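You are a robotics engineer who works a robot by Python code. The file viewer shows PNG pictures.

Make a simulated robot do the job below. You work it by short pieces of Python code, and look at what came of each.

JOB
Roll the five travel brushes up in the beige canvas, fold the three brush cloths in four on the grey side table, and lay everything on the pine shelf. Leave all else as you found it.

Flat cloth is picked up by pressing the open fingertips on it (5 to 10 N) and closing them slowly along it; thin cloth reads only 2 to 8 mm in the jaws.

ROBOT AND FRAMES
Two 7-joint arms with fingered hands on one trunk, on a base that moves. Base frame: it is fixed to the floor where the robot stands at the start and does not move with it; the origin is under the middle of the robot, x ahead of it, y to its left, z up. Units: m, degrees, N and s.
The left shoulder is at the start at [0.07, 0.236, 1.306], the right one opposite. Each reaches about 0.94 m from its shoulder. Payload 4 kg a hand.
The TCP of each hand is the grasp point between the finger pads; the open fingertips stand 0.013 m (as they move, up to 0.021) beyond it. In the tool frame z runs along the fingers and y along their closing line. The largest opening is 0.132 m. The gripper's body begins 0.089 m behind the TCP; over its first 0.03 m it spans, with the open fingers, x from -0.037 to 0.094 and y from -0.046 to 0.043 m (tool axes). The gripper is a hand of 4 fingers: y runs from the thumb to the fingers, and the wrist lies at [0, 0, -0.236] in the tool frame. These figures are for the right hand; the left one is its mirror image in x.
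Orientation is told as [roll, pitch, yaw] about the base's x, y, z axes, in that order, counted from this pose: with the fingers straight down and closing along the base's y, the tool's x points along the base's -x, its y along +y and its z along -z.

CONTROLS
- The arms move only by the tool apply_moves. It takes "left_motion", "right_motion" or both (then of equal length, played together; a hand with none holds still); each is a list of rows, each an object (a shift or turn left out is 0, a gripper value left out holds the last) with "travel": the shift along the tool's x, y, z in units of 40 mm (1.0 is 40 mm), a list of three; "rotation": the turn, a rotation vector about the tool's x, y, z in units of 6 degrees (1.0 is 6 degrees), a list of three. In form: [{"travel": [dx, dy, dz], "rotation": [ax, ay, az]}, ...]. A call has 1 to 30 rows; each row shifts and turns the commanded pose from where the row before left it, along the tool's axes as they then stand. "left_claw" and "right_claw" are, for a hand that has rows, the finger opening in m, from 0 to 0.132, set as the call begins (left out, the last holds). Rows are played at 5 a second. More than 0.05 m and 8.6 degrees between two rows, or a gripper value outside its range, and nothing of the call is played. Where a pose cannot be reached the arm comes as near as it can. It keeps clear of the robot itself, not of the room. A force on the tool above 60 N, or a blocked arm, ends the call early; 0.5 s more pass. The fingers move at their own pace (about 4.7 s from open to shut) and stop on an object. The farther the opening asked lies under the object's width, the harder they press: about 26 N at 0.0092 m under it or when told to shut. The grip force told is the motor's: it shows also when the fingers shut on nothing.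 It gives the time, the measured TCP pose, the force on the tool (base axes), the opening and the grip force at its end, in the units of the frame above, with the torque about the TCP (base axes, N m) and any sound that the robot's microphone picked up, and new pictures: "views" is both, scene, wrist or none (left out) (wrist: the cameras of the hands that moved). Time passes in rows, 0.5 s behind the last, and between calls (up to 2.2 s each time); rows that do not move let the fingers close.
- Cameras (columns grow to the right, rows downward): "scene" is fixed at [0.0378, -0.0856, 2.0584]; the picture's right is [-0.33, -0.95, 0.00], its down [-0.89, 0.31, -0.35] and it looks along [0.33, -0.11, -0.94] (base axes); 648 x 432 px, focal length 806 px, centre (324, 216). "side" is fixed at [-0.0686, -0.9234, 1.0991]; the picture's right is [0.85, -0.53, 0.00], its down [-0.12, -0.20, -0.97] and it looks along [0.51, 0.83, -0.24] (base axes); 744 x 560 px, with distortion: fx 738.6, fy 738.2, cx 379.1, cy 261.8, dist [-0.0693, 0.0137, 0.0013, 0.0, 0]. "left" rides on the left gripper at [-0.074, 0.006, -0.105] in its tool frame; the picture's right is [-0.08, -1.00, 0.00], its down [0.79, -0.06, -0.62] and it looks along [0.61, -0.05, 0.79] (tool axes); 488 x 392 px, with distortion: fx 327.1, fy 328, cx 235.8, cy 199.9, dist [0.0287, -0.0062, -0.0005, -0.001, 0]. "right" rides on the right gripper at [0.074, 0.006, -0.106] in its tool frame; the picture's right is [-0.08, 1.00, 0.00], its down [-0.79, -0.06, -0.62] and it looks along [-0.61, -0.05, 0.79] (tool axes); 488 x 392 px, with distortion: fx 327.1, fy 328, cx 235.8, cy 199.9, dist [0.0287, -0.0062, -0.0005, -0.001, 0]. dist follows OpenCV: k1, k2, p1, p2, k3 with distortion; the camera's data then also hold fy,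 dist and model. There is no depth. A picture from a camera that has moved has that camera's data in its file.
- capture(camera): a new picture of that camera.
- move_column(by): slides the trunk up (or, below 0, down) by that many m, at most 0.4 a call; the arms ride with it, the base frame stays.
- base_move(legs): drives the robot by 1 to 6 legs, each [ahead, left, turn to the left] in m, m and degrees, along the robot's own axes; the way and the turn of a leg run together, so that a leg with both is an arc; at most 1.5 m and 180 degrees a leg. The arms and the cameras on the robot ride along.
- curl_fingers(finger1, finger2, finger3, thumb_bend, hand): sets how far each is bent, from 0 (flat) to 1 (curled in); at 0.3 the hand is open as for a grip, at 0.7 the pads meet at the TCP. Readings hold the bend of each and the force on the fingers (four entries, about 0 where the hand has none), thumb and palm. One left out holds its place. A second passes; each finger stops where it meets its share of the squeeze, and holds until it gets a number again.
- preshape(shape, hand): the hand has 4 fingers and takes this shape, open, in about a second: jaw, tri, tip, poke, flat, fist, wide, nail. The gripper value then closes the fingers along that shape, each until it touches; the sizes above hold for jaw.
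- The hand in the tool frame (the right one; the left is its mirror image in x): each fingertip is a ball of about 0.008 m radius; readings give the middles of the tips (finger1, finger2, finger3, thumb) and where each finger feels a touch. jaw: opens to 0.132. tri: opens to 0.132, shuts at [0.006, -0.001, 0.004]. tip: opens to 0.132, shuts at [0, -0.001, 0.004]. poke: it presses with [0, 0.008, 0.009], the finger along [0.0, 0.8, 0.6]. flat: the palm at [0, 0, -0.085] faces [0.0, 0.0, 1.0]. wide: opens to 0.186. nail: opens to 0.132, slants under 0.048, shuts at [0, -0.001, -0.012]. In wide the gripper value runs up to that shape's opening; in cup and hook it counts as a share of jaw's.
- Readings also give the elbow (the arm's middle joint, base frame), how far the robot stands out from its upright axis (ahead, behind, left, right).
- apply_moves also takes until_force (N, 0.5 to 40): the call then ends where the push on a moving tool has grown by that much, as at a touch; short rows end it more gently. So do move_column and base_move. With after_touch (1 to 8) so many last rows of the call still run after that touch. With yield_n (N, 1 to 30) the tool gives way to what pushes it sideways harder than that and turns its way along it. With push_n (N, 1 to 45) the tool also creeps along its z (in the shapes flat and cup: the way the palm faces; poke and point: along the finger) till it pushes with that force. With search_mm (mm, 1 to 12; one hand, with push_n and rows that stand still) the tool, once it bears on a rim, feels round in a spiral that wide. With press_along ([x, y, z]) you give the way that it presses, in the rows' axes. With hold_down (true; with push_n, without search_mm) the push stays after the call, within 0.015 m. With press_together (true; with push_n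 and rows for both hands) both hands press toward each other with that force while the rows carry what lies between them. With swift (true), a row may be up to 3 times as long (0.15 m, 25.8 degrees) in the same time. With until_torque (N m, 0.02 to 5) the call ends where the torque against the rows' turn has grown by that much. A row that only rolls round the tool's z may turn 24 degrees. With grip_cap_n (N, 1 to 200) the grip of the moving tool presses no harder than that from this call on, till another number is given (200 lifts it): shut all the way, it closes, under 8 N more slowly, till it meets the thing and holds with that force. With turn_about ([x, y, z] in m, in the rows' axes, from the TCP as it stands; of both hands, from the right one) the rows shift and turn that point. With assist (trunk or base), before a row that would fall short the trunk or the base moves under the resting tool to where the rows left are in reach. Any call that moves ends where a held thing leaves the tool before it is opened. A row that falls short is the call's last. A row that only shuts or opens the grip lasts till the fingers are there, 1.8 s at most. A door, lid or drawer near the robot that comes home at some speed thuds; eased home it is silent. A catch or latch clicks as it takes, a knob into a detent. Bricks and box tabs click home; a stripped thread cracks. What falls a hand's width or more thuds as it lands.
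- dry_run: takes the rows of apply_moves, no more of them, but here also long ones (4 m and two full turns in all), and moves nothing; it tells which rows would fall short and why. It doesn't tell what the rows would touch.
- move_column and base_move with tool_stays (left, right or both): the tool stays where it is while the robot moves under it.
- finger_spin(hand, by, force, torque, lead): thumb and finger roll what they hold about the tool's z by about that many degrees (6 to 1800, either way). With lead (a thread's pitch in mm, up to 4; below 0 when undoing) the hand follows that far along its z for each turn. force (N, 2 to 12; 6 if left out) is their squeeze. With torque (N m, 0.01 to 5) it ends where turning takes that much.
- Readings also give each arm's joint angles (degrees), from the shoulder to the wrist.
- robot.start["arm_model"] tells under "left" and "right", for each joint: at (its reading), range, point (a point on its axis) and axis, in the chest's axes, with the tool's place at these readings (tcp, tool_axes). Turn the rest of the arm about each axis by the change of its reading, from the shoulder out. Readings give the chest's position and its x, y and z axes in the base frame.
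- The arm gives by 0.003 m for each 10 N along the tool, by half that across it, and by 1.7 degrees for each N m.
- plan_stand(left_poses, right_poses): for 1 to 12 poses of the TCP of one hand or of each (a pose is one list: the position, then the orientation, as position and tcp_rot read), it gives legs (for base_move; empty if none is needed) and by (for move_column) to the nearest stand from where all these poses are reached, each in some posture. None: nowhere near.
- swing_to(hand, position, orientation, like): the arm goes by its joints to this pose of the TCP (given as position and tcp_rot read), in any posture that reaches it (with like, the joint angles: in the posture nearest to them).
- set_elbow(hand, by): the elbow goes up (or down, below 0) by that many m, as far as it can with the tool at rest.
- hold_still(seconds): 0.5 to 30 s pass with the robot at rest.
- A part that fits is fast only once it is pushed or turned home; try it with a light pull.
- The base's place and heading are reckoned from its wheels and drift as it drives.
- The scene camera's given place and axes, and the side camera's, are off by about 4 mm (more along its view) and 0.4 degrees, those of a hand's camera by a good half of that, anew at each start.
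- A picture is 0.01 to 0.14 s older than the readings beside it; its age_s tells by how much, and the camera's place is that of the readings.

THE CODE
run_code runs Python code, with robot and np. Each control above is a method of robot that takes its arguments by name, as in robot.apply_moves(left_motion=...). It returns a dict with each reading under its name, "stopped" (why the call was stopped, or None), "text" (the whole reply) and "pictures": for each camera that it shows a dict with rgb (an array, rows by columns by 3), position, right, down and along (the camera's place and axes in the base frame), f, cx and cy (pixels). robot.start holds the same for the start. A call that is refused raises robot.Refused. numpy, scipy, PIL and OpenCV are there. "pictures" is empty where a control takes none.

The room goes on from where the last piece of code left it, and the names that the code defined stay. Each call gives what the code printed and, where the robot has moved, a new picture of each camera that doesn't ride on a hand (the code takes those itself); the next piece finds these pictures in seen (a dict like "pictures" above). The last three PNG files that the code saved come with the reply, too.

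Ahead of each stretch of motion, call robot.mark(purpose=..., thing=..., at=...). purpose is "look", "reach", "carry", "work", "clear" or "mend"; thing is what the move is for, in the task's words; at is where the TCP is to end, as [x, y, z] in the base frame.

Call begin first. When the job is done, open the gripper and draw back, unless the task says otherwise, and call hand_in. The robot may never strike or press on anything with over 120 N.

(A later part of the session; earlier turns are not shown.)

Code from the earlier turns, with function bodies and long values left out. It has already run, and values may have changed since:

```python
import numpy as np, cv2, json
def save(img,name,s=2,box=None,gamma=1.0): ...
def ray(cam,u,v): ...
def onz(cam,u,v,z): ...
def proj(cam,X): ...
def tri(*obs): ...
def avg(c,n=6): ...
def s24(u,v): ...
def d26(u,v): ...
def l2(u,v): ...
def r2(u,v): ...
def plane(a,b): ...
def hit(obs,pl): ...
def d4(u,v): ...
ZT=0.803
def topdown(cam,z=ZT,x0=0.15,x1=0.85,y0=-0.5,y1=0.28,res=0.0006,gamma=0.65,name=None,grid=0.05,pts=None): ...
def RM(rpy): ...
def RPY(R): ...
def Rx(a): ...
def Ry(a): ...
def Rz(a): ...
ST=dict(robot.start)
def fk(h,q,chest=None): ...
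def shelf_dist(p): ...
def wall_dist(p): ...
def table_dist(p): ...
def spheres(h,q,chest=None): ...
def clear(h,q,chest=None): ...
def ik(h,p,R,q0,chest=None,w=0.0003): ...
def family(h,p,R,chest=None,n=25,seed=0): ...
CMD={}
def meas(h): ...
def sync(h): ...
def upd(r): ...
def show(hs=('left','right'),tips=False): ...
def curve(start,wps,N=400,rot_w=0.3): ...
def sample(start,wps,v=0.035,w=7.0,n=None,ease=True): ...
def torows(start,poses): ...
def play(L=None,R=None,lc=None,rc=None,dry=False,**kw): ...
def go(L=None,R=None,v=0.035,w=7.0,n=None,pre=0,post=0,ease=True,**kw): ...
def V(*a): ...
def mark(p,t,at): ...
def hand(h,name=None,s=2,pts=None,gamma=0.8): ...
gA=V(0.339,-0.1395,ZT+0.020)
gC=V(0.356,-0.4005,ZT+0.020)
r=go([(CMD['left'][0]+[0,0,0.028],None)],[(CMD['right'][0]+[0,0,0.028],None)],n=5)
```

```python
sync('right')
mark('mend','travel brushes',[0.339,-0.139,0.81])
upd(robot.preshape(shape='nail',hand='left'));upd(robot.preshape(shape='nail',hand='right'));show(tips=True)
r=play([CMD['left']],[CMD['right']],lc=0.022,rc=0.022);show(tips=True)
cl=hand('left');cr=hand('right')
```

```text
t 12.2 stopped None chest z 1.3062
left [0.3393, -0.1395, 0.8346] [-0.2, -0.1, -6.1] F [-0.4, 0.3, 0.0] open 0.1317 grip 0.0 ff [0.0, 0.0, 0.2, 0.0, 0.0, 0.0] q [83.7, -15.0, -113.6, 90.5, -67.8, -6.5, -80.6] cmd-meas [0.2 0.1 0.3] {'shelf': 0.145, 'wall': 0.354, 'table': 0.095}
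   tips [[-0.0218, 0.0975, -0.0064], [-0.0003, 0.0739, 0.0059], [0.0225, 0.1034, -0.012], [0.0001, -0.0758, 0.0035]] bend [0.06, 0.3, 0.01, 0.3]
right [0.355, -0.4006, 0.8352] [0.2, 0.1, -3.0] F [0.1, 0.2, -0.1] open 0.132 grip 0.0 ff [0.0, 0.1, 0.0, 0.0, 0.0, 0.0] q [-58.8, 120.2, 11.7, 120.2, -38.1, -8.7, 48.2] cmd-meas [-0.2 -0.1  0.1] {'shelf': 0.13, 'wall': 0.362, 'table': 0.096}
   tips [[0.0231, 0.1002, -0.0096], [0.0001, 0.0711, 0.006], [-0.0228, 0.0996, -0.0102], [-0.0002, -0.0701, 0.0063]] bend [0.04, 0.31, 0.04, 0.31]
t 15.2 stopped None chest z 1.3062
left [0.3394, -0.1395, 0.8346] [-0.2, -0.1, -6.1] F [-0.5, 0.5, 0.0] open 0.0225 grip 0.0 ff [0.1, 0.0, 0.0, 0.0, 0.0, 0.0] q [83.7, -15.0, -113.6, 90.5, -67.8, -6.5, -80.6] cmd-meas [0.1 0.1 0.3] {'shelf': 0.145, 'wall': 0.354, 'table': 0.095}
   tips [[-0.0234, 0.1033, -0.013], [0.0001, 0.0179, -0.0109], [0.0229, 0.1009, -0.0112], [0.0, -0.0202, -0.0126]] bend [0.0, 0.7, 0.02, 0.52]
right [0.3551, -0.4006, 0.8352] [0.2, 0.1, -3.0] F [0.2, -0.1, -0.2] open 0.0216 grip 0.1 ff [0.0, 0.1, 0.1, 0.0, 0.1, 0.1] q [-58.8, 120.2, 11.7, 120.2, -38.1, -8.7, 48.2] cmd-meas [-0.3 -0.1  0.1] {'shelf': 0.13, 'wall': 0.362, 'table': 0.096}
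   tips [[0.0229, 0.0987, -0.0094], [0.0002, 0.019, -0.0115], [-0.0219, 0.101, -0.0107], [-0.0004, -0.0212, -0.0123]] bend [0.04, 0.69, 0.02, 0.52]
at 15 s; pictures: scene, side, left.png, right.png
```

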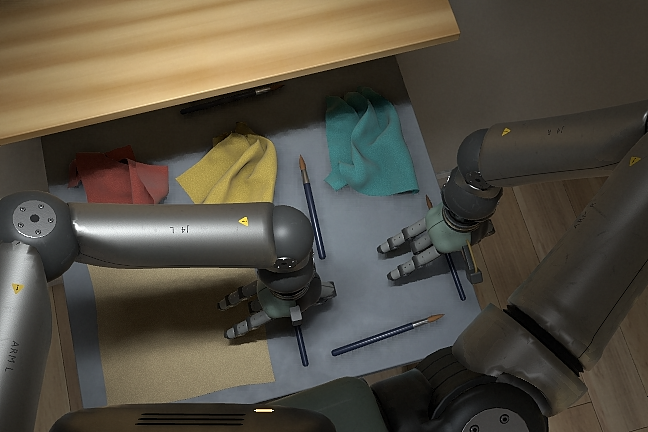

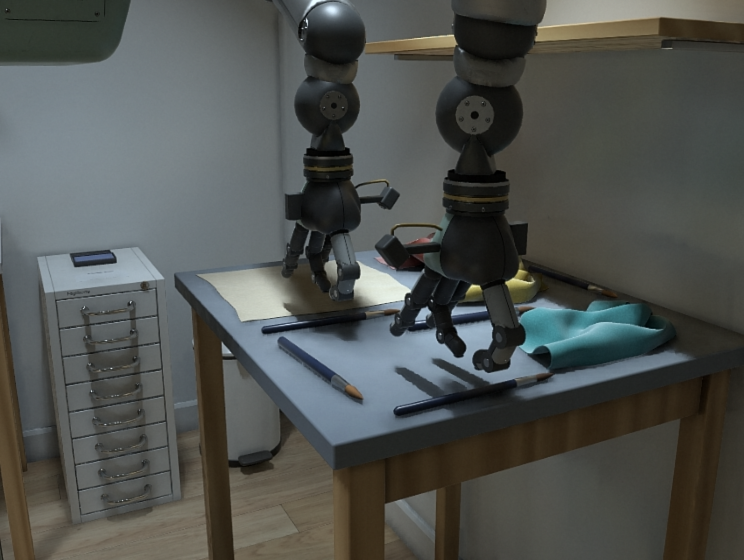

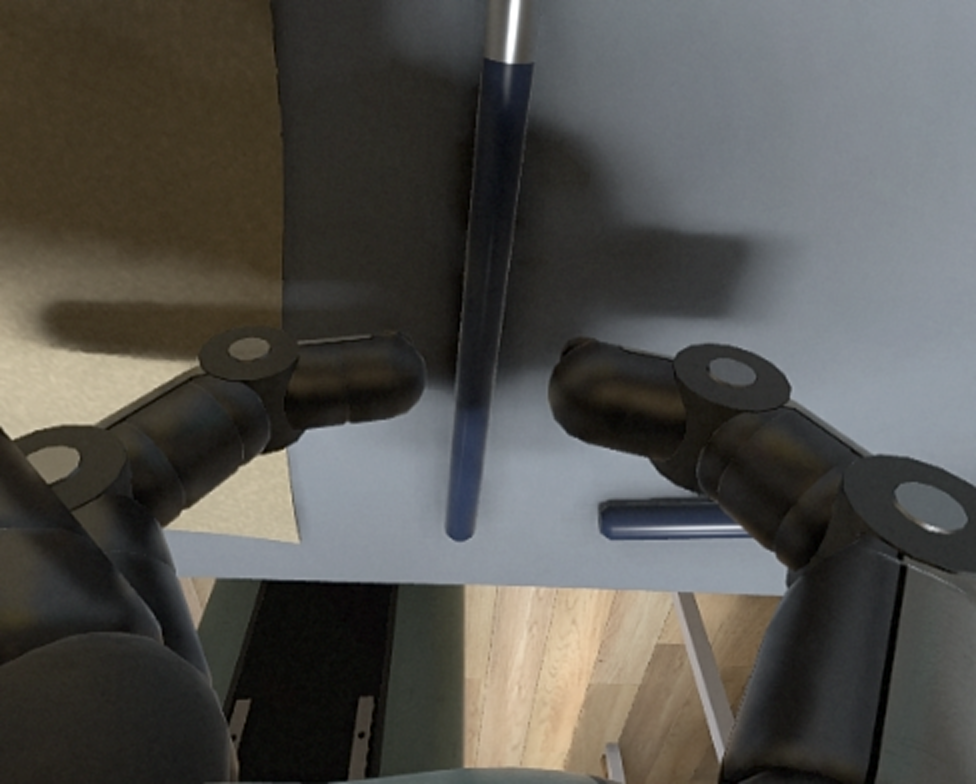

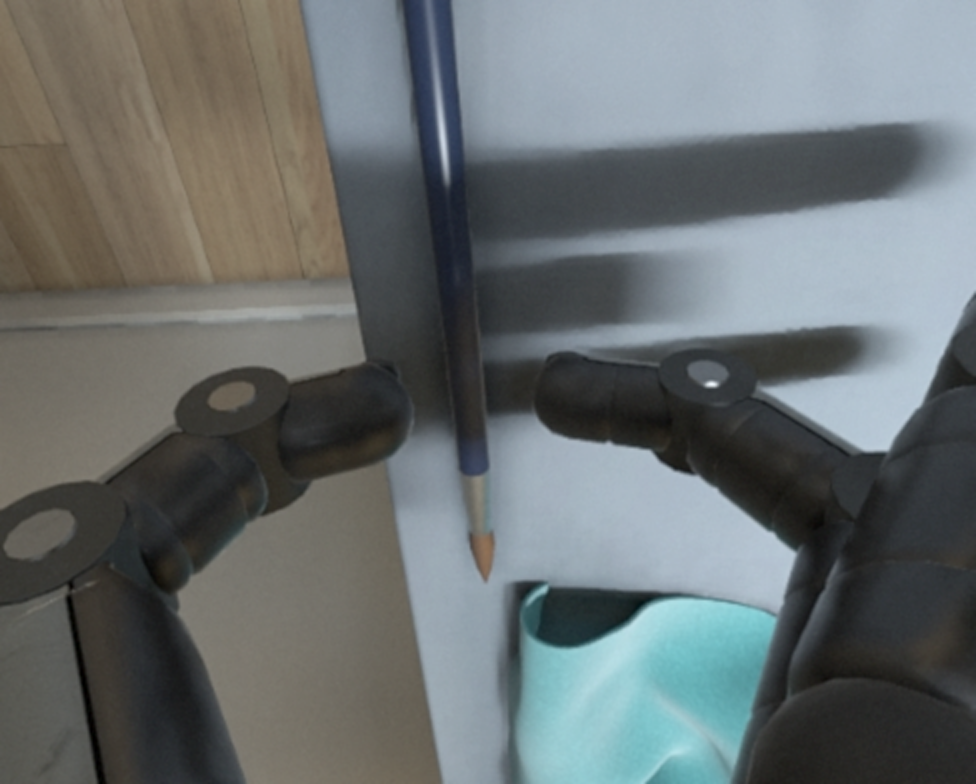

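```python
def px(c,u,v,z,s=2): return onz(c,(u+.5)/s-.5,(v+.5)/s-.5,z).round(4)
print(px(cl,508,62,0.807),px(cl,460,535,0.807));print(px(cr,432,0,0.807),px(cr,474,470,0.807))
def at_x(a,b,x): return a+(b-a)*(x-a[0])/(b[0]-a[0])
a=at_x(px(cl,508,62,0.807),px(cl,460,535,0.807),0.341);c=at_x(px(cr,432,0,0.807),px(cr,474,470,0.807),0.357);print(a,c)
gA=V(a[0],a[1]+0.001,0.805);gC=V(c[0],c[1]+0.001,0.805)
r=go([(gA,RM([0,0,-6.2]))],[(gC,RM([0,0,-3]))],n=4);show()
r=play([CMD['left']]*4,[CMD['right']]*4,push_n=3);show(tips=True)
print(ST.get('left_touch'),ST.get('right_touch'))
```

```text
[ 0.3872 -0.1477  0.807 ] [ 0.2567 -0.1336  0.807 ]
[ 0.2962 -0.4001  0.807 ] [ 0.4099 -0.4072  0.807 ]
[ 0.341      -0.14270828  0.807     ] [ 0.357      -0.40389666  0.807     ]
t 16.6 stopped None chest z 1.3062
left [0.3412, -0.142, 0.8049] [-0.2, -0.1, -6.1] F [-0.1, 0.9, 0.1] open 0.0222 grip 0.1 ff [0.0, 0.1, 0.0, 0.0, 0.0, 0.1] q [80.7, -16.3, -116.6, 86.2, -65.2, -7.6, -83.2] cmd-meas [-0.2  0.3  0.1] {'shelf': 0.142, 'wall': 0.353, 'table': 0.066}
right [0.3574, -0.4022, 0.8051] [0.3, 0.1, -2.9] F [0.4, 0.3, -0.2] open 0.0216 grip 0.1 ff [0.0, 0.1, 0.1, 0.1, 0.0, 0.0] q [-66.3, 122.0, 14.0, 116.3, -33.9, -9.6, 47.4] cmd-meas [-0.4 -0.7 -0.1] {'shelf': 0.129, 'wall': 0.359, 'table': 0.066}
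t 17.8 stopped None chest z 1.3062
left [0.3408, -0.1418, 0.801] [-0.2, -0.1, -6.1] F [-0.5, 0.5, -0.1] open 0.0222 grip 0.1 ff [0.1, 0.0, 0.1, 0.0, 0.0, 0.1] q [80.3, -16.3, -117.0, 85.9, -64.9, -7.9, -83.4] cmd-meas [0. 0. 0.] {'shelf': 0.141, 'wall': 0.354, 'table': 0.062}
   tips [[-0.023, 0.1032, -0.0126], [0.001, 0.0185, -0.0113], [0.0236, 0.101, -0.01], [0.0, -0.0202, -0.0126]] bend [0.0, 0.69, 0.02, 0.52]
right [0.3577, -0.4024, 0.8012] [0.3, 0.1, -3.0] F [0.2, 0.2, 0.0] open 0.0216 grip 0.2 ff [0.0, 0.0, 0.1, 0.0, 0.0, 0.1] q [-67.3, 122.3, 14.3, 115.8, -33.3, -9.6, 47.4] cmd-meas [0. 0. 0.] {'shelf': 0.129, 'wall': 0.359, 'table': 0.062}
   tips [[0.023, 0.1017, -0.0111], [0.0002, 0.019, -0.0115], [-0.0219, 0.101, -0.0107], [0.0005, -0.02, -0.0116]] bend [0.02, 0.69, 0.02, 0.53]
[[-0.0226, 0.0034, 0.0077], [0.0008, 0.0026, 0.0079], [0.0233, 0.0038, 0.0068], [0.0004, -0.0063, 0.0072]] [[0.0235, 0.002, 0.0096], [0.0001, 0.0029, 0.0089], [-0.0224, 0.0031, 0.0084], [0.0001, -0.0066, 0.0088]]
at 18 s; pictures: scene, side
```

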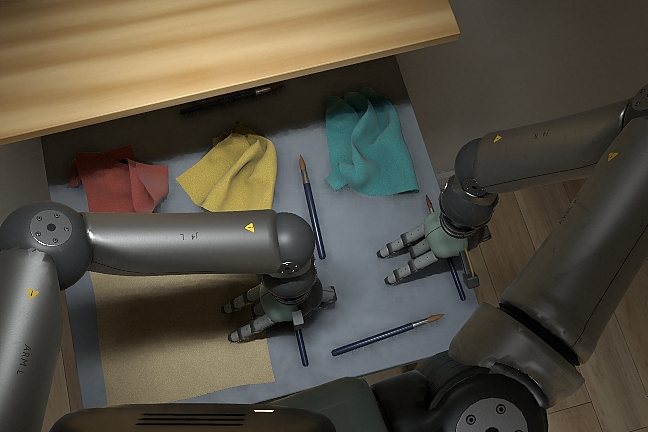

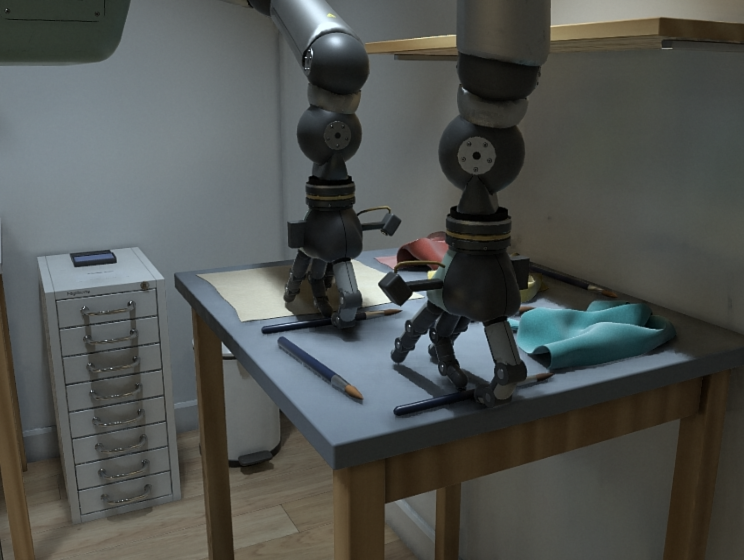

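```python
def upd(r):
    for k in ['left_touch','right_touch']: ST.pop(k,None)
    for k,v in r.items():
        if k!='pictures': ST[k]=v
    return r
r=play([CMD['left']]*5,[CMD['right']]*5,push_n=3);show(tips=True)
print(ST.get('left_touch'),ST.get('right_touch'))
if ST['left_force'][2]>1 and ST['right_force'][2]>1:
    r=play([CMD['left']]*6,[CMD['right']]*6,lc=0,rc=0,push_n=3,grip_cap_n=5);show(tips=True)
    print(ST.get('left_touch'),ST.get('right_touch'))
cl=hand('left');cr=hand('right')
```

```text
t 19.2 stopped None chest z 1.3062
left [0.3408, -0.1417, 0.7969] [0.0, 0.0, -6.1] F [-0.6, 0.1, 2.0] open 0.0225 grip 0.0 ff [0.1, 0.4, 0.1, 0.1, 1.8, 0.0] q [79.9, -16.7, -117.5, 85.0, -64.7, -7.8, -83.8] cmd-meas [0. 0. 0.] {'shelf': 0.142, 'wall': 0.353, 'table': 0.058}
   tips [[-0.023, 0.1032, -0.0126], [0.001, 0.0185, -0.0113], [0.0233, 0.1024, -0.0121], [0.0, -0.0202, -0.0126]] bend [0.0, 0.69, 0.0, 0.52]
right [0.3569, -0.4031, 0.7979] [0.3, 0.1, -3.0] F [-0.1, 0.4, 3.4] open 0.0222 grip 0.0 ff [0.0, 1.7, 0.2, 0.0, 1.3, 0.0] q [-67.1, 124.6, 11.7, 115.4, -30.2, -9.1, 48.3] cmd-meas [0. 0. 0.] {'shelf': 0.131, 'wall': 0.36, 'table': 0.059}
   tips [[0.023, 0.1017, -0.0111], [0.0002, 0.019, -0.0115], [-0.0219, 0.101, -0.0107], [0.0005, -0.02, -0.0126]] bend [0.02, 0.69, 0.02, 0.53]
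[None, [0.0001, 0.0179, -0.0035], None, [-0.0003, -0.0211, -0.0031]] [None, [-0.0022, 0.0155, -0.0034], None, [0.0001, -0.0199, -0.003]]
t 21.7 stopped None chest z 1.3061
left [0.3413, -0.1404, 0.8008] [1.0, 0.0, -6.2] F [-0.5, 1.5, 4.7] open 0.003 grip 4.8 ff [0.0, 4.0, 0.0, 0.1, 3.9, 0.0] q [80.3, -17.3, -117.2, 84.6, -65.9, -7.1, -83.5] cmd-meas [0. 0. 0.] {'shelf': 0.144, 'wall': 0.353, 'table': 0.061}
   tips [[-0.0232, 0.0955, -0.0048], [0.0004, 0.008, -0.0107], [0.0226, 0.0954, -0.0065], [0.0, -0.0137, -0.0117]] bend [0.09, 0.74, 0.08, 0.89]
right [0.358, -0.4009, 0.8001] [0.9, -0.3, -2.8] F [0.2, 2.9, 4.3] open 0.0027 grip 4.8 ff [2.2, 3.5, 2.1, 0.0, 3.5, 0.1] q [-66.3, 124.7, 10.9, 115.8, -29.4, -8.9, 48.0] cmd-meas [0. 0. 0.] {'shelf': 0.132, 'wall': 0.361, 'table': 0.061}
   tips [[0.0229, 0.0955, -0.0057], [-0.0004, 0.0078, -0.0114], [-0.0228, 0.0965, -0.0066], [-0.0006, -0.0118, -0.0126]] bend [0.08, 0.75, 0.08, 0.9]
[None, [-0.0005, 0.0018, -0.0079], None, [0.0006, -0.0062, -0.0094]] [[0.0226, 0.0946, 0.0001], [0.0001, 0.0018, -0.0077], [-0.0229, 0.0952, -0.0001], [-0.0004, -0.005, -0.0088]]
at 22 s; pictures: scene, side, left.png, right.png
```

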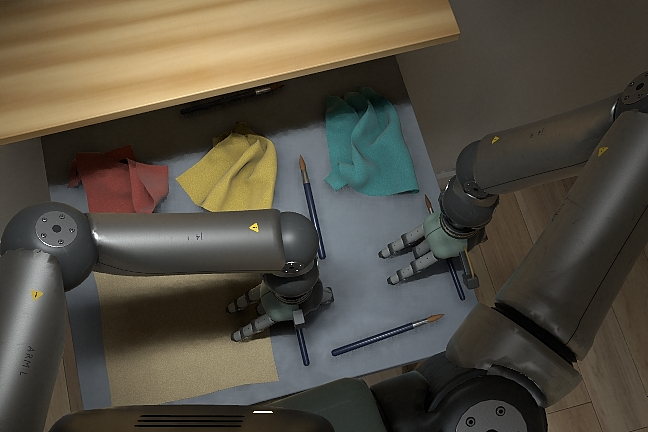

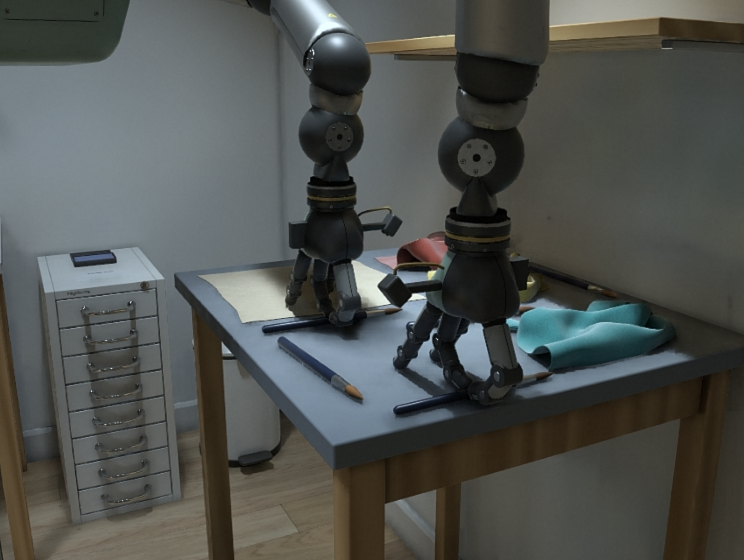

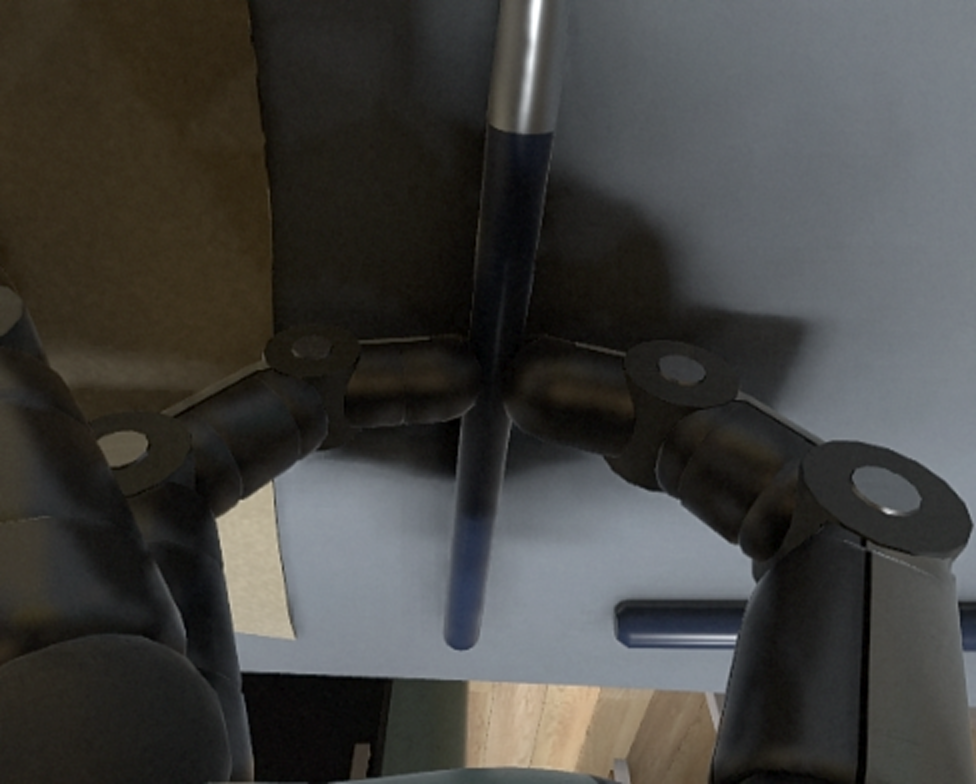

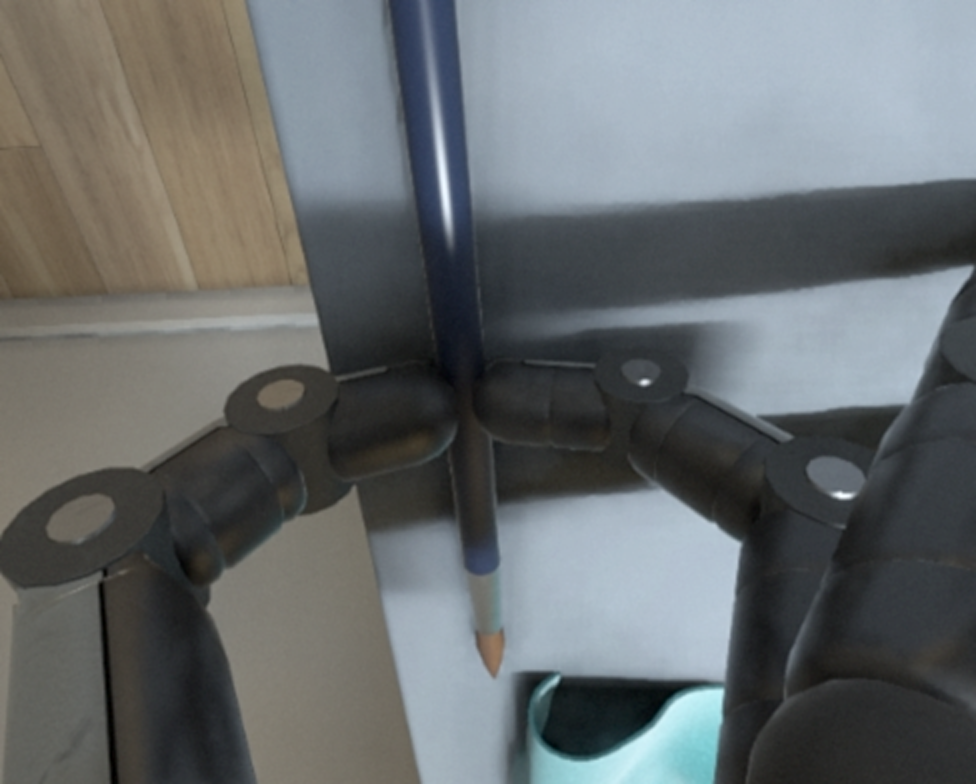

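```python
mark('carry','travel brushes',[0.376,0.012,0.808])
r=go([(CMD['left'][0]+[0,0,0.032],RM([0,0,-6]))],[(CMD['right'][0]+[0,0,0.032],RM([0,0,-3]))],n=5);show(tips=True)
print(ST.get('left_touch'),ST.get('right_touch'))
cl=hand('left');cr=hand('right')
```

```text
t 23.2 stopped None chest z 1.3069
left [0.3414, -0.1409, 0.8312] [-1.1, 0.0, -6.1] F [-0.3, 0.8, -0.9] open 0.003 grip 4.8 ff [0.0, 4.0, 0.1, 0.1, 3.8, 0.1] q [83.2, -14.4, -113.9, 90.2, -66.6, -7.0, -81.5] cmd-meas [-0.1  0.5  1.6] {'shelf': 0.143, 'wall': 0.353, 'table': 0.091}
   tips [[-0.0229, 0.092, -0.0026], [0.0004, 0.008, -0.0107], [0.0224, 0.0915, -0.0026], [0.0, -0.0137, -0.0117]] bend [0.12, 0.74, 0.12, 0.89]
right [0.3574, -0.4026, 0.8304] [-1.0, 0.5, -3.4] F [0.2, 0.5, -0.6] open 0.0027 grip 4.8 ff [0.0, 3.5, 0.0, 0.1, 3.4, 0.0] q [-59.2, 127.8, 6.5, 119.6, -31.3, -7.7, 52.4] cmd-meas [0.6 1.7 1.7] {'shelf': 0.127, 'wall': 0.359, 'table': 0.091}
   tips [[0.0227, 0.0913, -0.0034], [-0.0004, 0.0078, -0.0114], [-0.0233, 0.0921, -0.0033], [-0.0006, -0.0118, -0.0126]] bend [0.12, 0.75, 0.12, 0.9]
[None, [0.0007, 0.0022, -0.008], None, [-0.0002, -0.0061, -0.0091]] [None, [-0.0003, 0.0021, -0.0082], None, [0.0001, -0.0046, -0.0086]]
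at 23 s; pictures: scene, side, left.png, right.png
```

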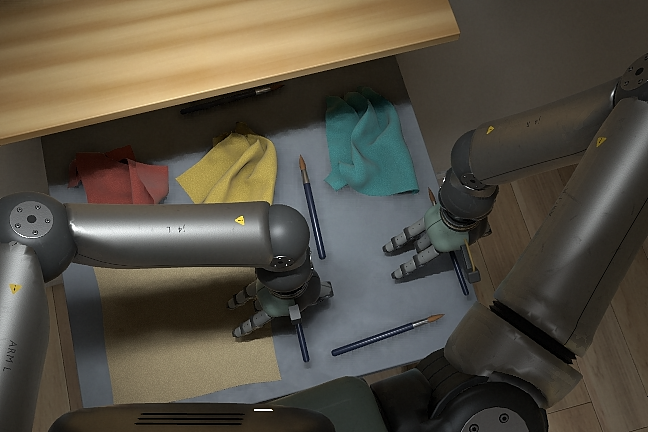

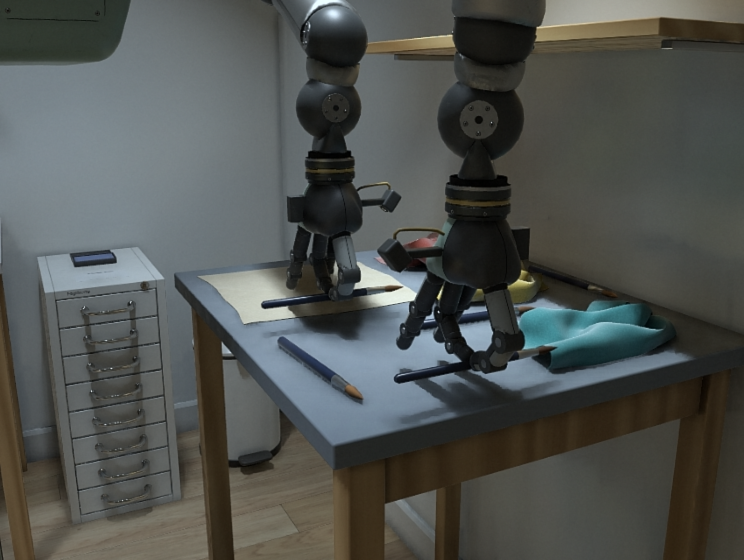

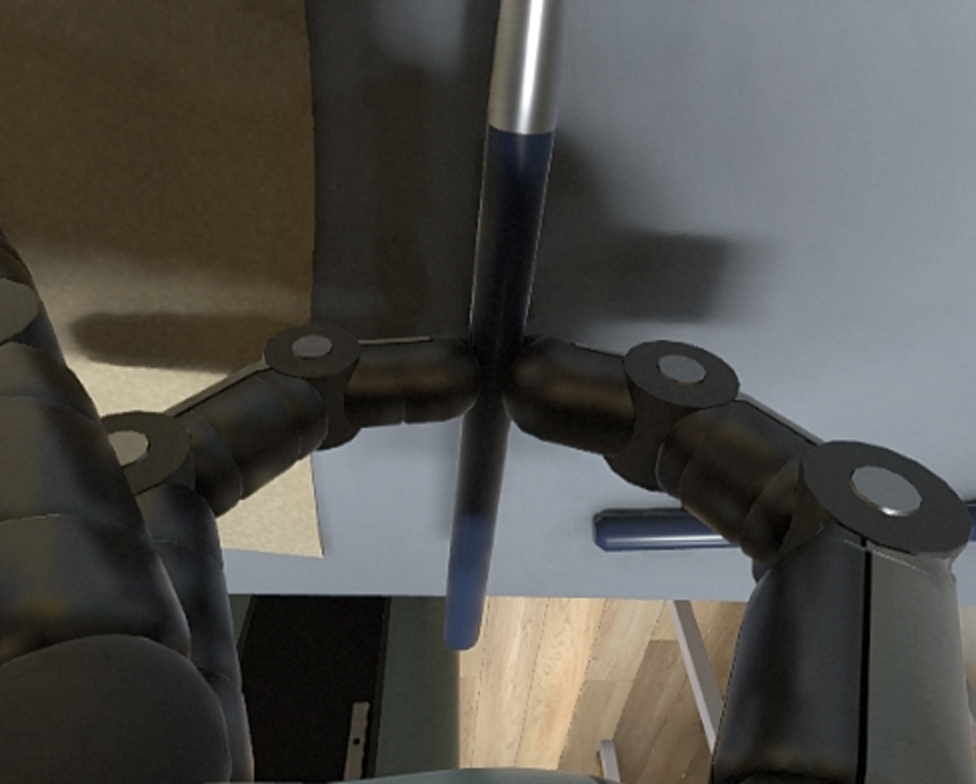

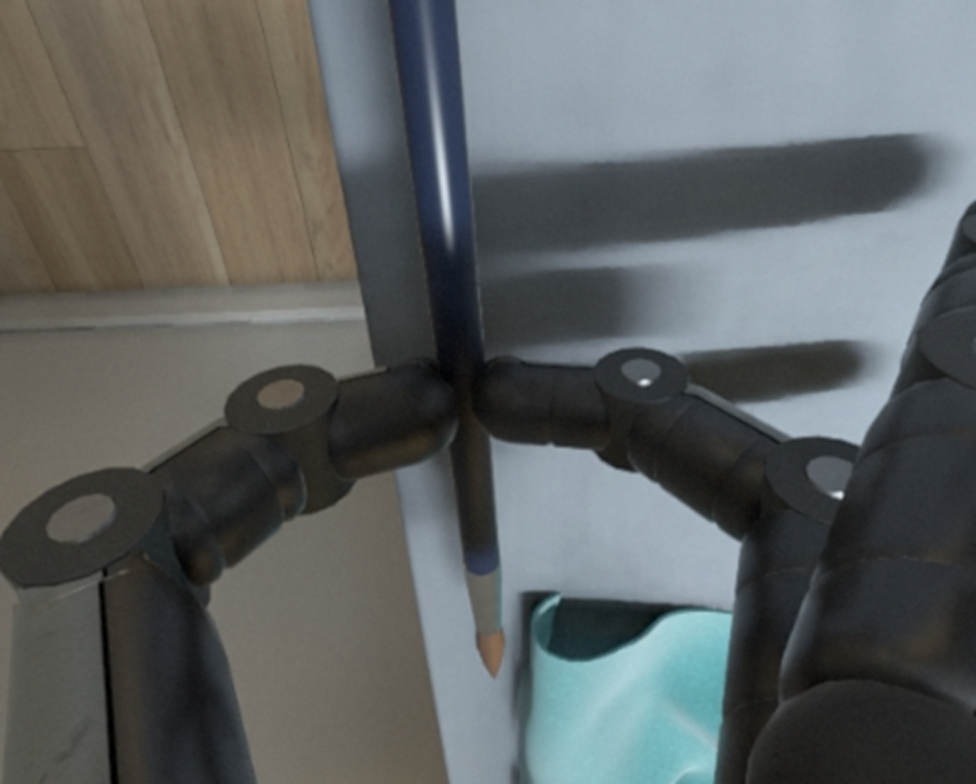

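```python
sync('left');sync('right')
ZT=0.802
S=avg('scene',4);D=avg('side',4)
topdown(S,name='top.png',x0=0.2,x1=0.6,y0=-0.25,y1=0.25,res=0.0005);
topdown(D,z=0.803,name='topside.png',x0=0.2,x1=0.6,y0=-0.25,y1=0.25,res=0.0005);
print(px(cl,322,556,0.803),px(cl,312,0,0.803))
```

```text
[ 0.2501 -0.0917  0.803 ] [ 0.3997 -0.1156  0.803 ]
at 23 s; pictures: top.png, topside.png
```

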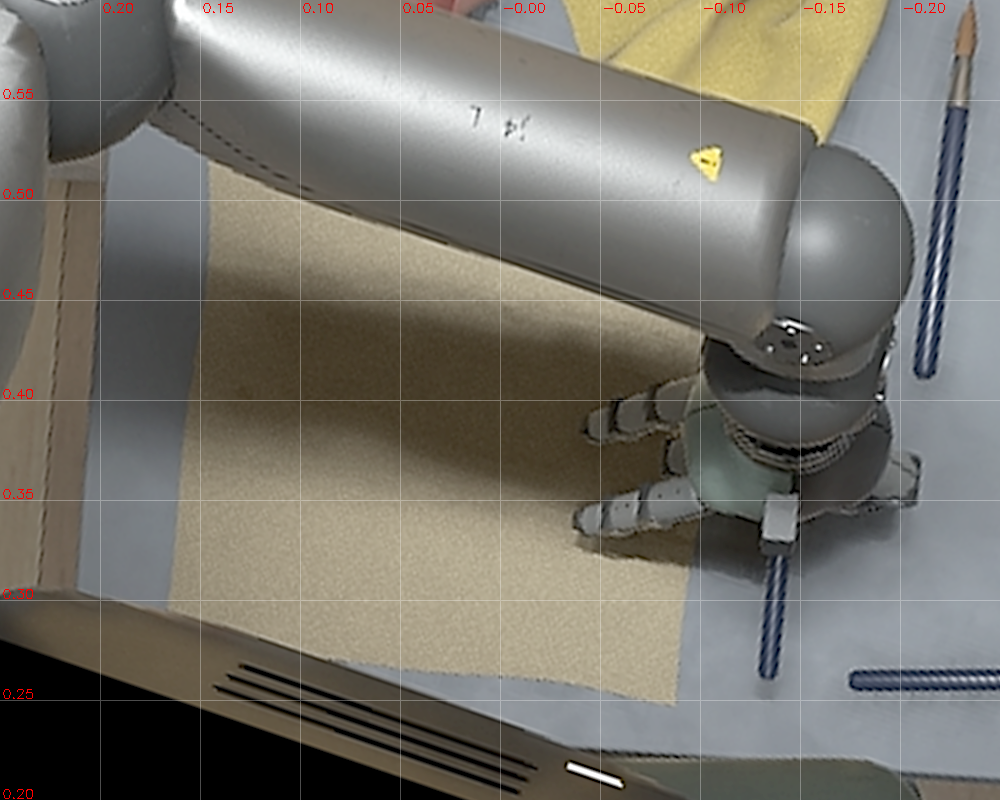

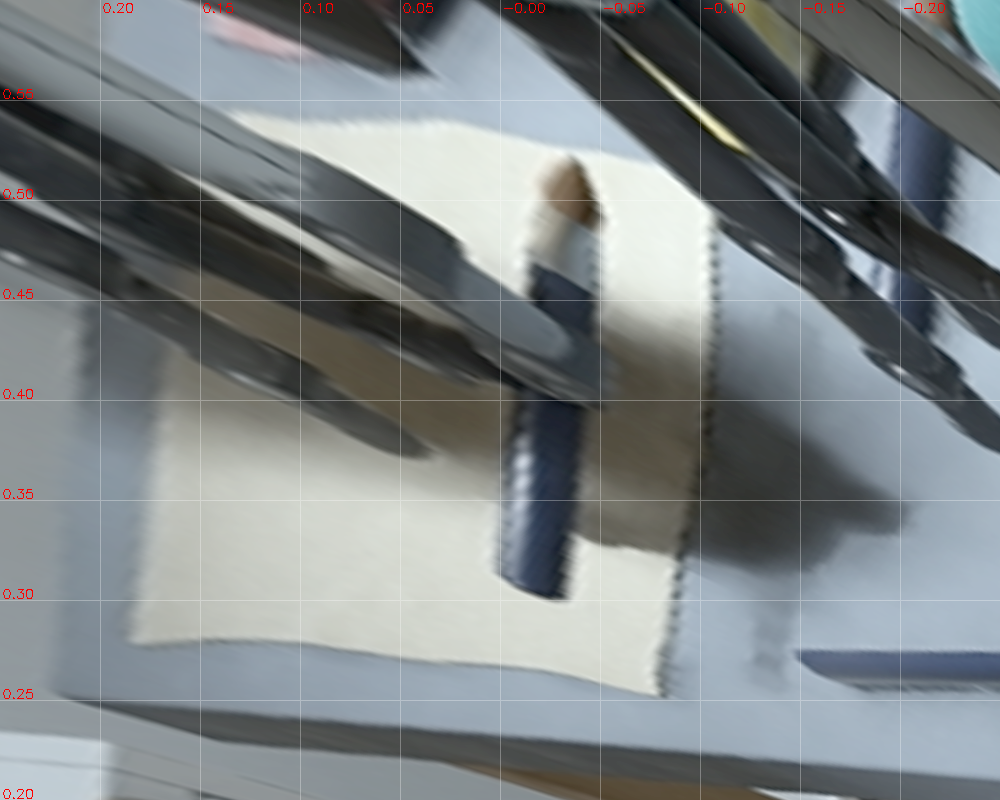

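```python
CY=-5.5
c1=Rz(CY)@V(1,0,0);c2=Rz(CY)@V(0,1,0);C0=V(0.379,-0.104,0)
def cp(u,a,z): return C0+u*c2+a*c1+V(0,0,z)
pA=cp(0.098,-0.008,0.8025)
mark('carry','travel brush',pA)
RA=Rz(CY)@RM([5,0,0])
r=go([(CMD['left'][0]+[0.008,0.03,0.006],RA),(pA+[0,-0.01,0.02],RA),(pA,RA)],[(V(0.365,-0.26,0.845),RM([0,0,-4.5]))],v=0.022);show()
cl=hand('left')
```

```text
t 25.6 stopped None chest z 1.3069
left [0.3795, -0.0054, 0.803] [5.2, -0.1, -5.5] F [-0.4, 0.7, -0.3] open 0.003 grip 5.1 ff [0.1, 3.9, 0.1, 0.0, 3.9, 0.0] q [84.2, 0.1, -120.3, 99.1, -66.1, -10.3, -86.5] cmd-meas [ 0.9 -0.3 -0.5] {'shelf': 0.123, 'wall': 0.325, 'table': 0.063}
right [0.3638, -0.2614, 0.8473] [0.4, -0.1, -4.2] F [0.3, 0.4, -0.4] open 0.0027 grip 4.7 ff [0.0, 3.5, 0.0, 0.0, 3.5, 0.1] q [-66.4, 146.4, 20.9, 127.5, -32.7, -12.3, 78.9] cmd-meas [ 1.2  1.4 -2.3] {'shelf': 0.126, 'wall': 0.356, 'table': 0.109}
at 26 s; pictures: scene, side, left.png
```

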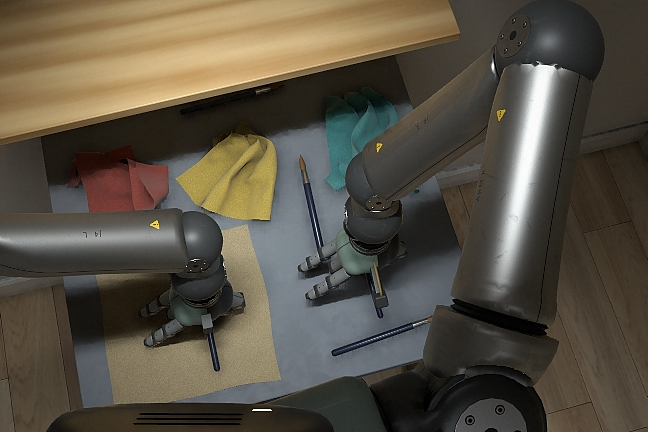

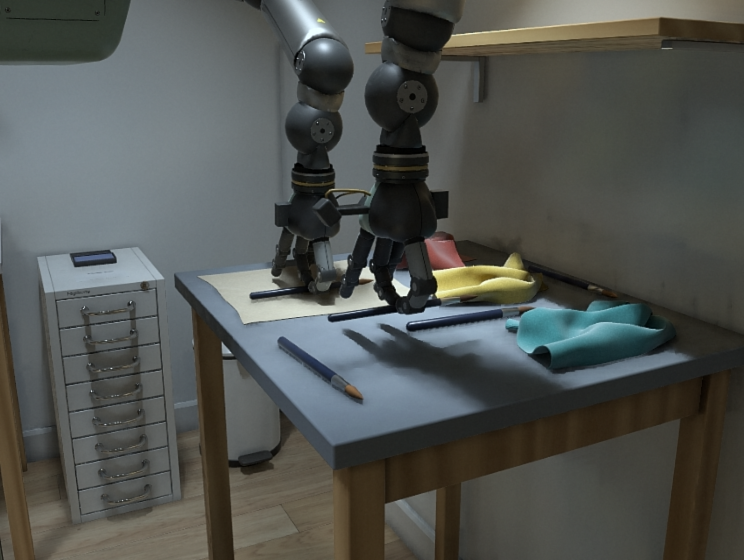

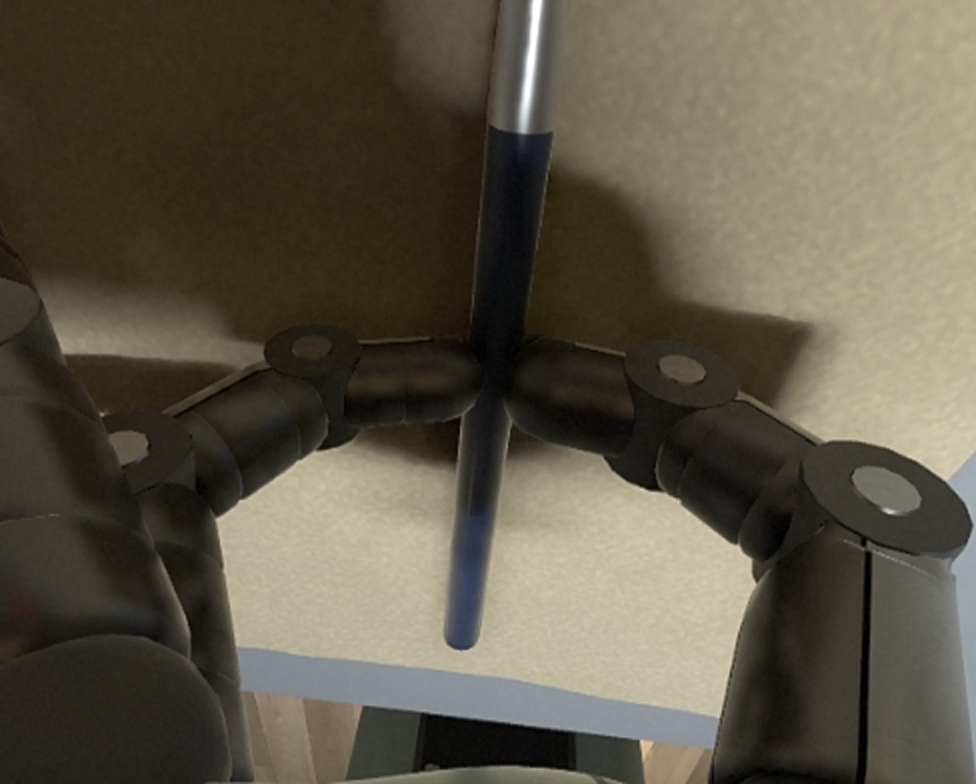

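```python
mark('clear','travel brush',[0.36,0.22,0.92])
r=play([CMD['left']]*2,lc=0.02);show(['left'])
r=go([(CMD['left'][0]+[0,0,0.03],None),(V(0.37,0.10,0.90),RM([0,0,-5])),(V(0.36,0.24,0.92),RM([0,0,-5]))]);show(['left'])
pC=cp(0.086,-0.008,0.813)
RC=Rz(CY)@RM([3,0,0])
go(R=[(pC+[0,-0.04,0.025],RC),(pC,RC)],v=0.022,dry=True)
S=avg('scene',3);topdown(S,z=0.807,name='top.png',x0=0.2,x1=0.78,y0=-0.25,y1=0.25,res=0.0005);
```

```text
t 27.2 stopped None chest z 1.3069
left [0.3796, -0.0054, 0.8032] [5.2, -0.1, -5.4] F [-0.5, 0.5, -0.5] open 0.0189 grip 0.1 ff [0.1, 0.1, 0.1, 0.1, 0.0, 0.0] q [84.3, 0.1, -120.3, 99.2, -66.1, -10.3, -86.5] cmd-meas [ 0.8 -0.3 -0.7] {'shelf': 0.124, 'wall': 0.325, 'table': 0.064}
t 30.4 stopped None chest z 1.3079
left [0.3582, 0.2405, 0.9201] [0.1, 0.1, -5.0] F [-0.2, 0.4, -0.1] open 0.0189 grip 0.1 ff [0.0, 0.0, 0.1, 0.0, 0.0, 0.0] q [103.0, 52.1, -123.1, 134.5, -68.0, -9.9, -106.9] cmd-meas [ 1.8 -0.5 -0.1] {'shelf': 0.179, 'wall': 0.364, 'table': 0.182}
right hand would fall short: row 1, 2, 3, 4, 5, 6, 7, 8, 9, 10, 11, 12, 13 (row 1: joint 1, 2 at its end (1 is at the shoulder); short by 0.011 m and 0.0 degrees; another posture of the arm reaches the last pose; with assist the robot looks for a place from which the rows are in reach)
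right fingertips at the last pose, as now bent (base frame): [[0.363, 0.075, 0.821], [0.378, -0.011, 0.824], [0.409, 0.072, 0.821], [0.377, -0.03, 0.825]]
at 30 s; pictures: scene, side, top.png
```

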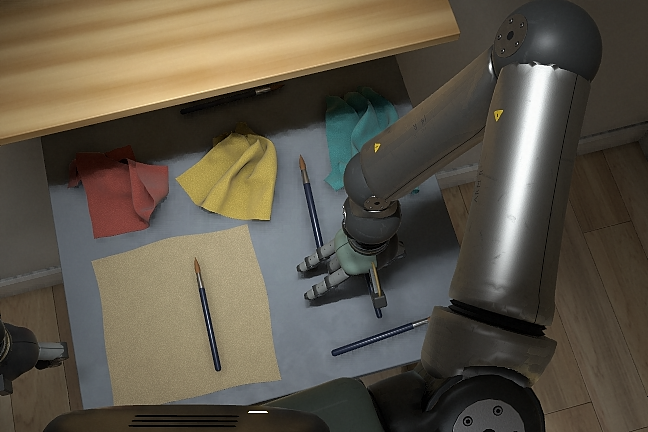

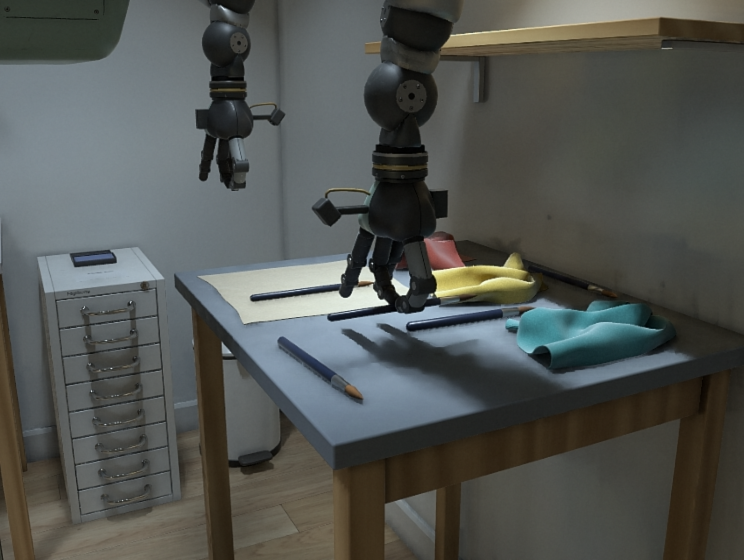

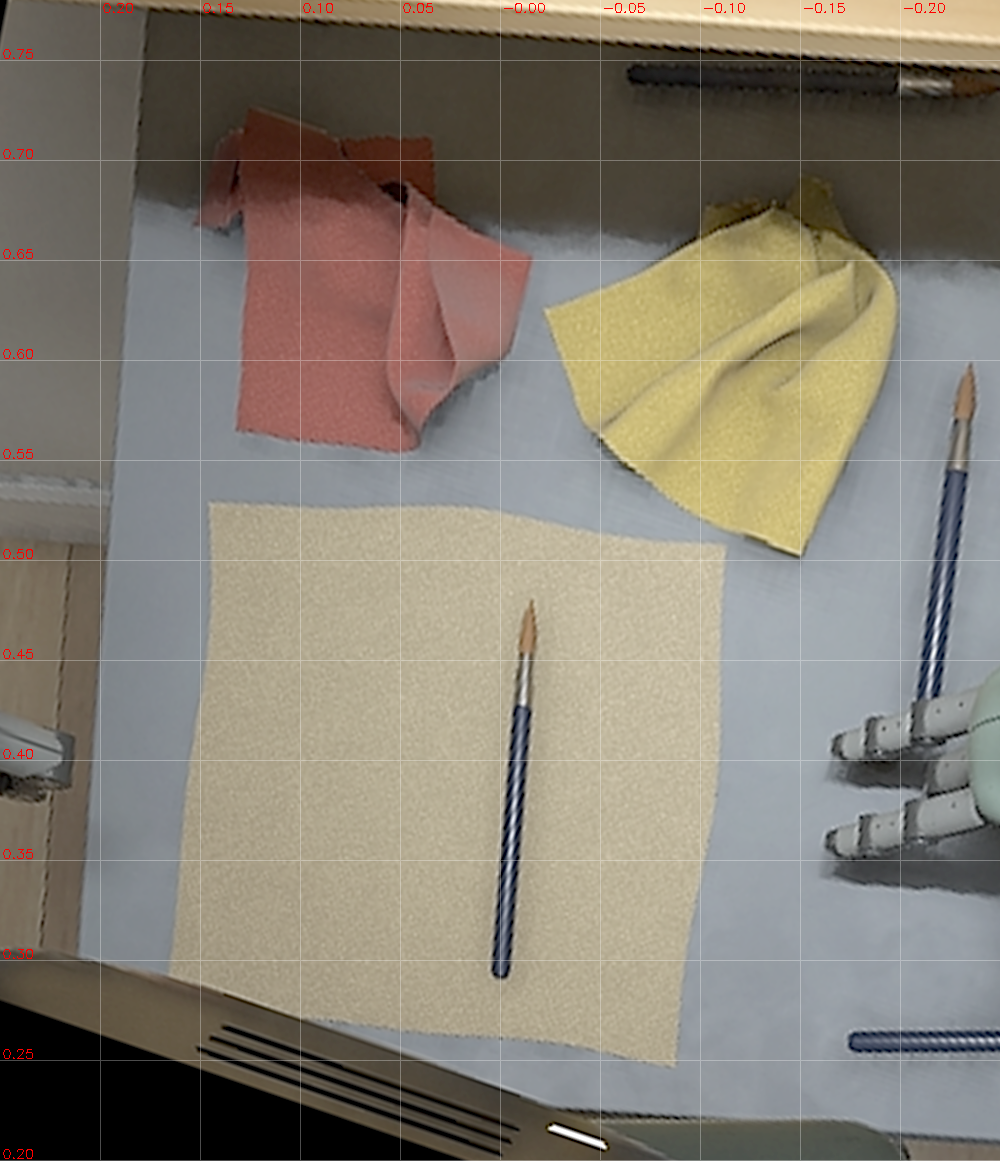

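```python
q0=np.array(ST['right_joint angles'])
print('here');fam=family('right',meas('right')[0],meas('right')[1],n=30)
tp=pC+[0,-0.03,0.07]
print('target');fam2=family('right',tp,RC,n=20)
for q1 in fam2:
    out=[]
    for t in np.linspace(0,1,11):
        q=q0+(q1-q0)*t;p,R,_=fk('right',q);c=clear('right',q);out.append((p.round(2).tolist(),c['shelf']))
    print(q1.round(0),out)
```

```text
here
   [ 58.  59. -81. 123. -82. -24.  65.] elbow [ 0.25 -0.51  1.2 ] {'shelf': 0.109, 'wall': 0.341, 'table': 0.108}
   [  77.   58. -105.  124.  -71.  -20.   68.] elbow [ 0.27 -0.51  1.25] {'shelf': 0.113, 'wall': 0.345, 'table': 0.108}
   [ 101.   49. -138.  126.  -52.  -15.   72.] elbow [ 0.31 -0.48  1.33] {'shelf': 0.118, 'wall': 0.351, 'table': 0.108}
target
   [ 76.  24. -96. 116. -82. -17.  97.] elbow [ 0.39 -0.34  1.23] {'shelf': 0.104, 'wall': 0.324, 'table': 0.143}
[ 76.  24. -96. 116. -82. -17.  97.] [([0.36, -0.26, 0.85], 0.126), ([0.39, -0.38, 0.89], 0.123), ([0.37, -0.46, 0.91], 0.142), ([0.34, -0.49, 0.89], 0.169), ([0.32, -0.45, 0.86], 0.185), ([0.32, -0.38, 0.83], 0.177), ([0.33, -0.28, 0.81], 0.158), ([0.34, -0.19, 0.82], 0.13), ([0.35, -0.11, 0.84], 0.105), ([0.36, -0.06, 0.86], 0.1), ([0.38, -0.05, 0.88], 0.104)]
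at 30 s; pictures: none, as the robot has not moved
```

```python
sync('right')
up=V(0.36,-0.262,0.91)
go(R=[(up,RM([0,0,-4.5]))],dry=True)
qs,e=ik('right',up,RM([0,0,-4.5]),q0);print(qs.round(0),e)
tp=V(0.372,-0.07,0.91)
for g in [(80,25,-100,116,-78,-17,97),(100,15,-120,116,-66,-10,90)]:
    q1,e=ik('right',tp,RC,g);print(q1.round(0),e)
    for t in np.linspace(0,1,11):
        q=qs+(q1-qs)*t;p,R,pts=fk('right',q);c=clear('right',q)
        ex=np.array([p+R@x for x in [V(0.09,0,-.007),V(-0.105,0,-.007),V(0,0.1,0.005),V(0,-.05,0)]])
        print('  ',p.round(2),RPY(R).round(0),'low',ex[:,2].min().round(3),c)
```

```text
every row is in reach
right fingertips at the last pose, as now bent (base frame): [[0.344, -0.169, 0.91], [0.36, -0.254, 0.918], [0.39, -0.171, 0.91], [0.359, -0.273, 0.92]]
[-55. 144.  20. 133. -37.  -6.  81.] 3.037103455021635e-06
[ 82.  27. -98. 123. -80. -13. 100.] 2.2596875848339865e-06
   [ 0.36 -0.26  0.91] [ 0. -0. -4.] low 0.905 {'shelf': 0.139, 'wall': 0.365, 'table': 0.17}
   [ 0.38 -0.36  0.94] [ -2.  -6. -21.] low 0.931 {'shelf': 0.132, 'wall': 0.354, 'table': 0.199}
   [ 0.37 -0.42  0.95] [  1.  -8. -37.] low 0.942 {'shelf': 0.144, 'wall': 0.365, 'table': 0.207}
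   [ 0.35 -0.43  0.93] [  5.  -5. -49.] low 0.927 {'shelf': 0.166, 'wall': 0.384, 'table': 0.191}
   [ 0.34 -0.4   0.9 ] [  9.   2. -55.] low 0.895 {'shelf': 0.18, 'wall': 0.396, 'table': 0.162}
   [ 0.34 -0.33  0.88] [ 13.   9. -56.] low 0.868 {'shelf': 0.172, 'wall': 0.396, 'table': 0.134}
   [ 0.35 -0.24  0.87] [ 15.  16. -50.] low 0.847 {'shelf': 0.15, 'wall': 0.383, 'table': 0.121}
   [ 0.35 -0.16  0.87] [ 18.  18. -41.] low 0.848 {'shelf': 0.127, 'wall': 0.359, 'table': 0.124}
   [ 0.35 -0.1   0.89] [ 17.  16. -29.] low 0.864 {'shelf': 0.111, 'wall': 0.343, 'table': 0.138}
   [ 0.35 -0.07  0.9 ] [ 13.  10. -17.] low 0.887 {'shelf': 0.115, 'wall': 0.344, 'table': 0.154}
   [ 0.37 -0.07  0.91] [ 3.  0. -5.] low 0.907 {'shelf': 0.12, 'wall': 0.324, 'table': 0.17}
[  98.   23. -117.  124.  -63.   -7.  103.] 5.070356796049145e-06
   [ 0.36 -0.26  0.91] [ 0. -0. -4.] low 0.905 {'shelf': 0.139, 'wall': 0.365, 'table': 0.17}
   [ 0.38 -0.36  0.94] [ -1.  -6. -23.] low 0.936 {'shelf': 0.133, 'wall': 0.354, 'table': 0.201}
   [ 0.37 -0.41  0.95] [  4.  -7. -40.] low 0.944 {'shelf': 0.146, 'wall': 0.366, 'table': 0.207}
   [ 0.36 -0.41  0.93] [ 11.  -2. -52.] low 0.92 {'shelf': 0.168, 'wall': 0.383, 'table': 0.188}
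   [ 0.35 -0.35  0.9 ] [ 16.   7. -57.] low 0.889 {'shelf': 0.18, 'wall': 0.39, 'table': 0.158}
   [ 0.36 -0.27  0.89] [ 21.  16. -56.] low 0.866 {'shelf': 0.172, 'wall': 0.384, 'table': 0.137}
   [ 0.37 -0.17  0.89] [ 25.  22. -48.] low 0.858 {'shelf': 0.149, 'wall': 0.378, 'table': 0.133}
   [ 0.36 -0.09  0.9 ] [ 27.  23. -36.] low 0.868 {'shelf': 0.127, 'wall': 0.359, 'table': 0.144}
   [ 0.35 -0.04  0.91] [ 24.  19. -24.] low 0.883 {'shelf': 0.119, 'wall': 0.35, 'table': 0.156}
   [ 0.34 -0.03  0.91] [ 16.  11. -14.] low 0.896 {'shelf': 0.128, 'wall': 0.341, 'table': 0.163}
   [ 0.37 -0.07  0.91] [ 3.  0. -5.] low 0.907 {'shelf': 0.141, 'wall': 0.315, 'table': 0.17}
at 30 s; pictures: scene, side
```

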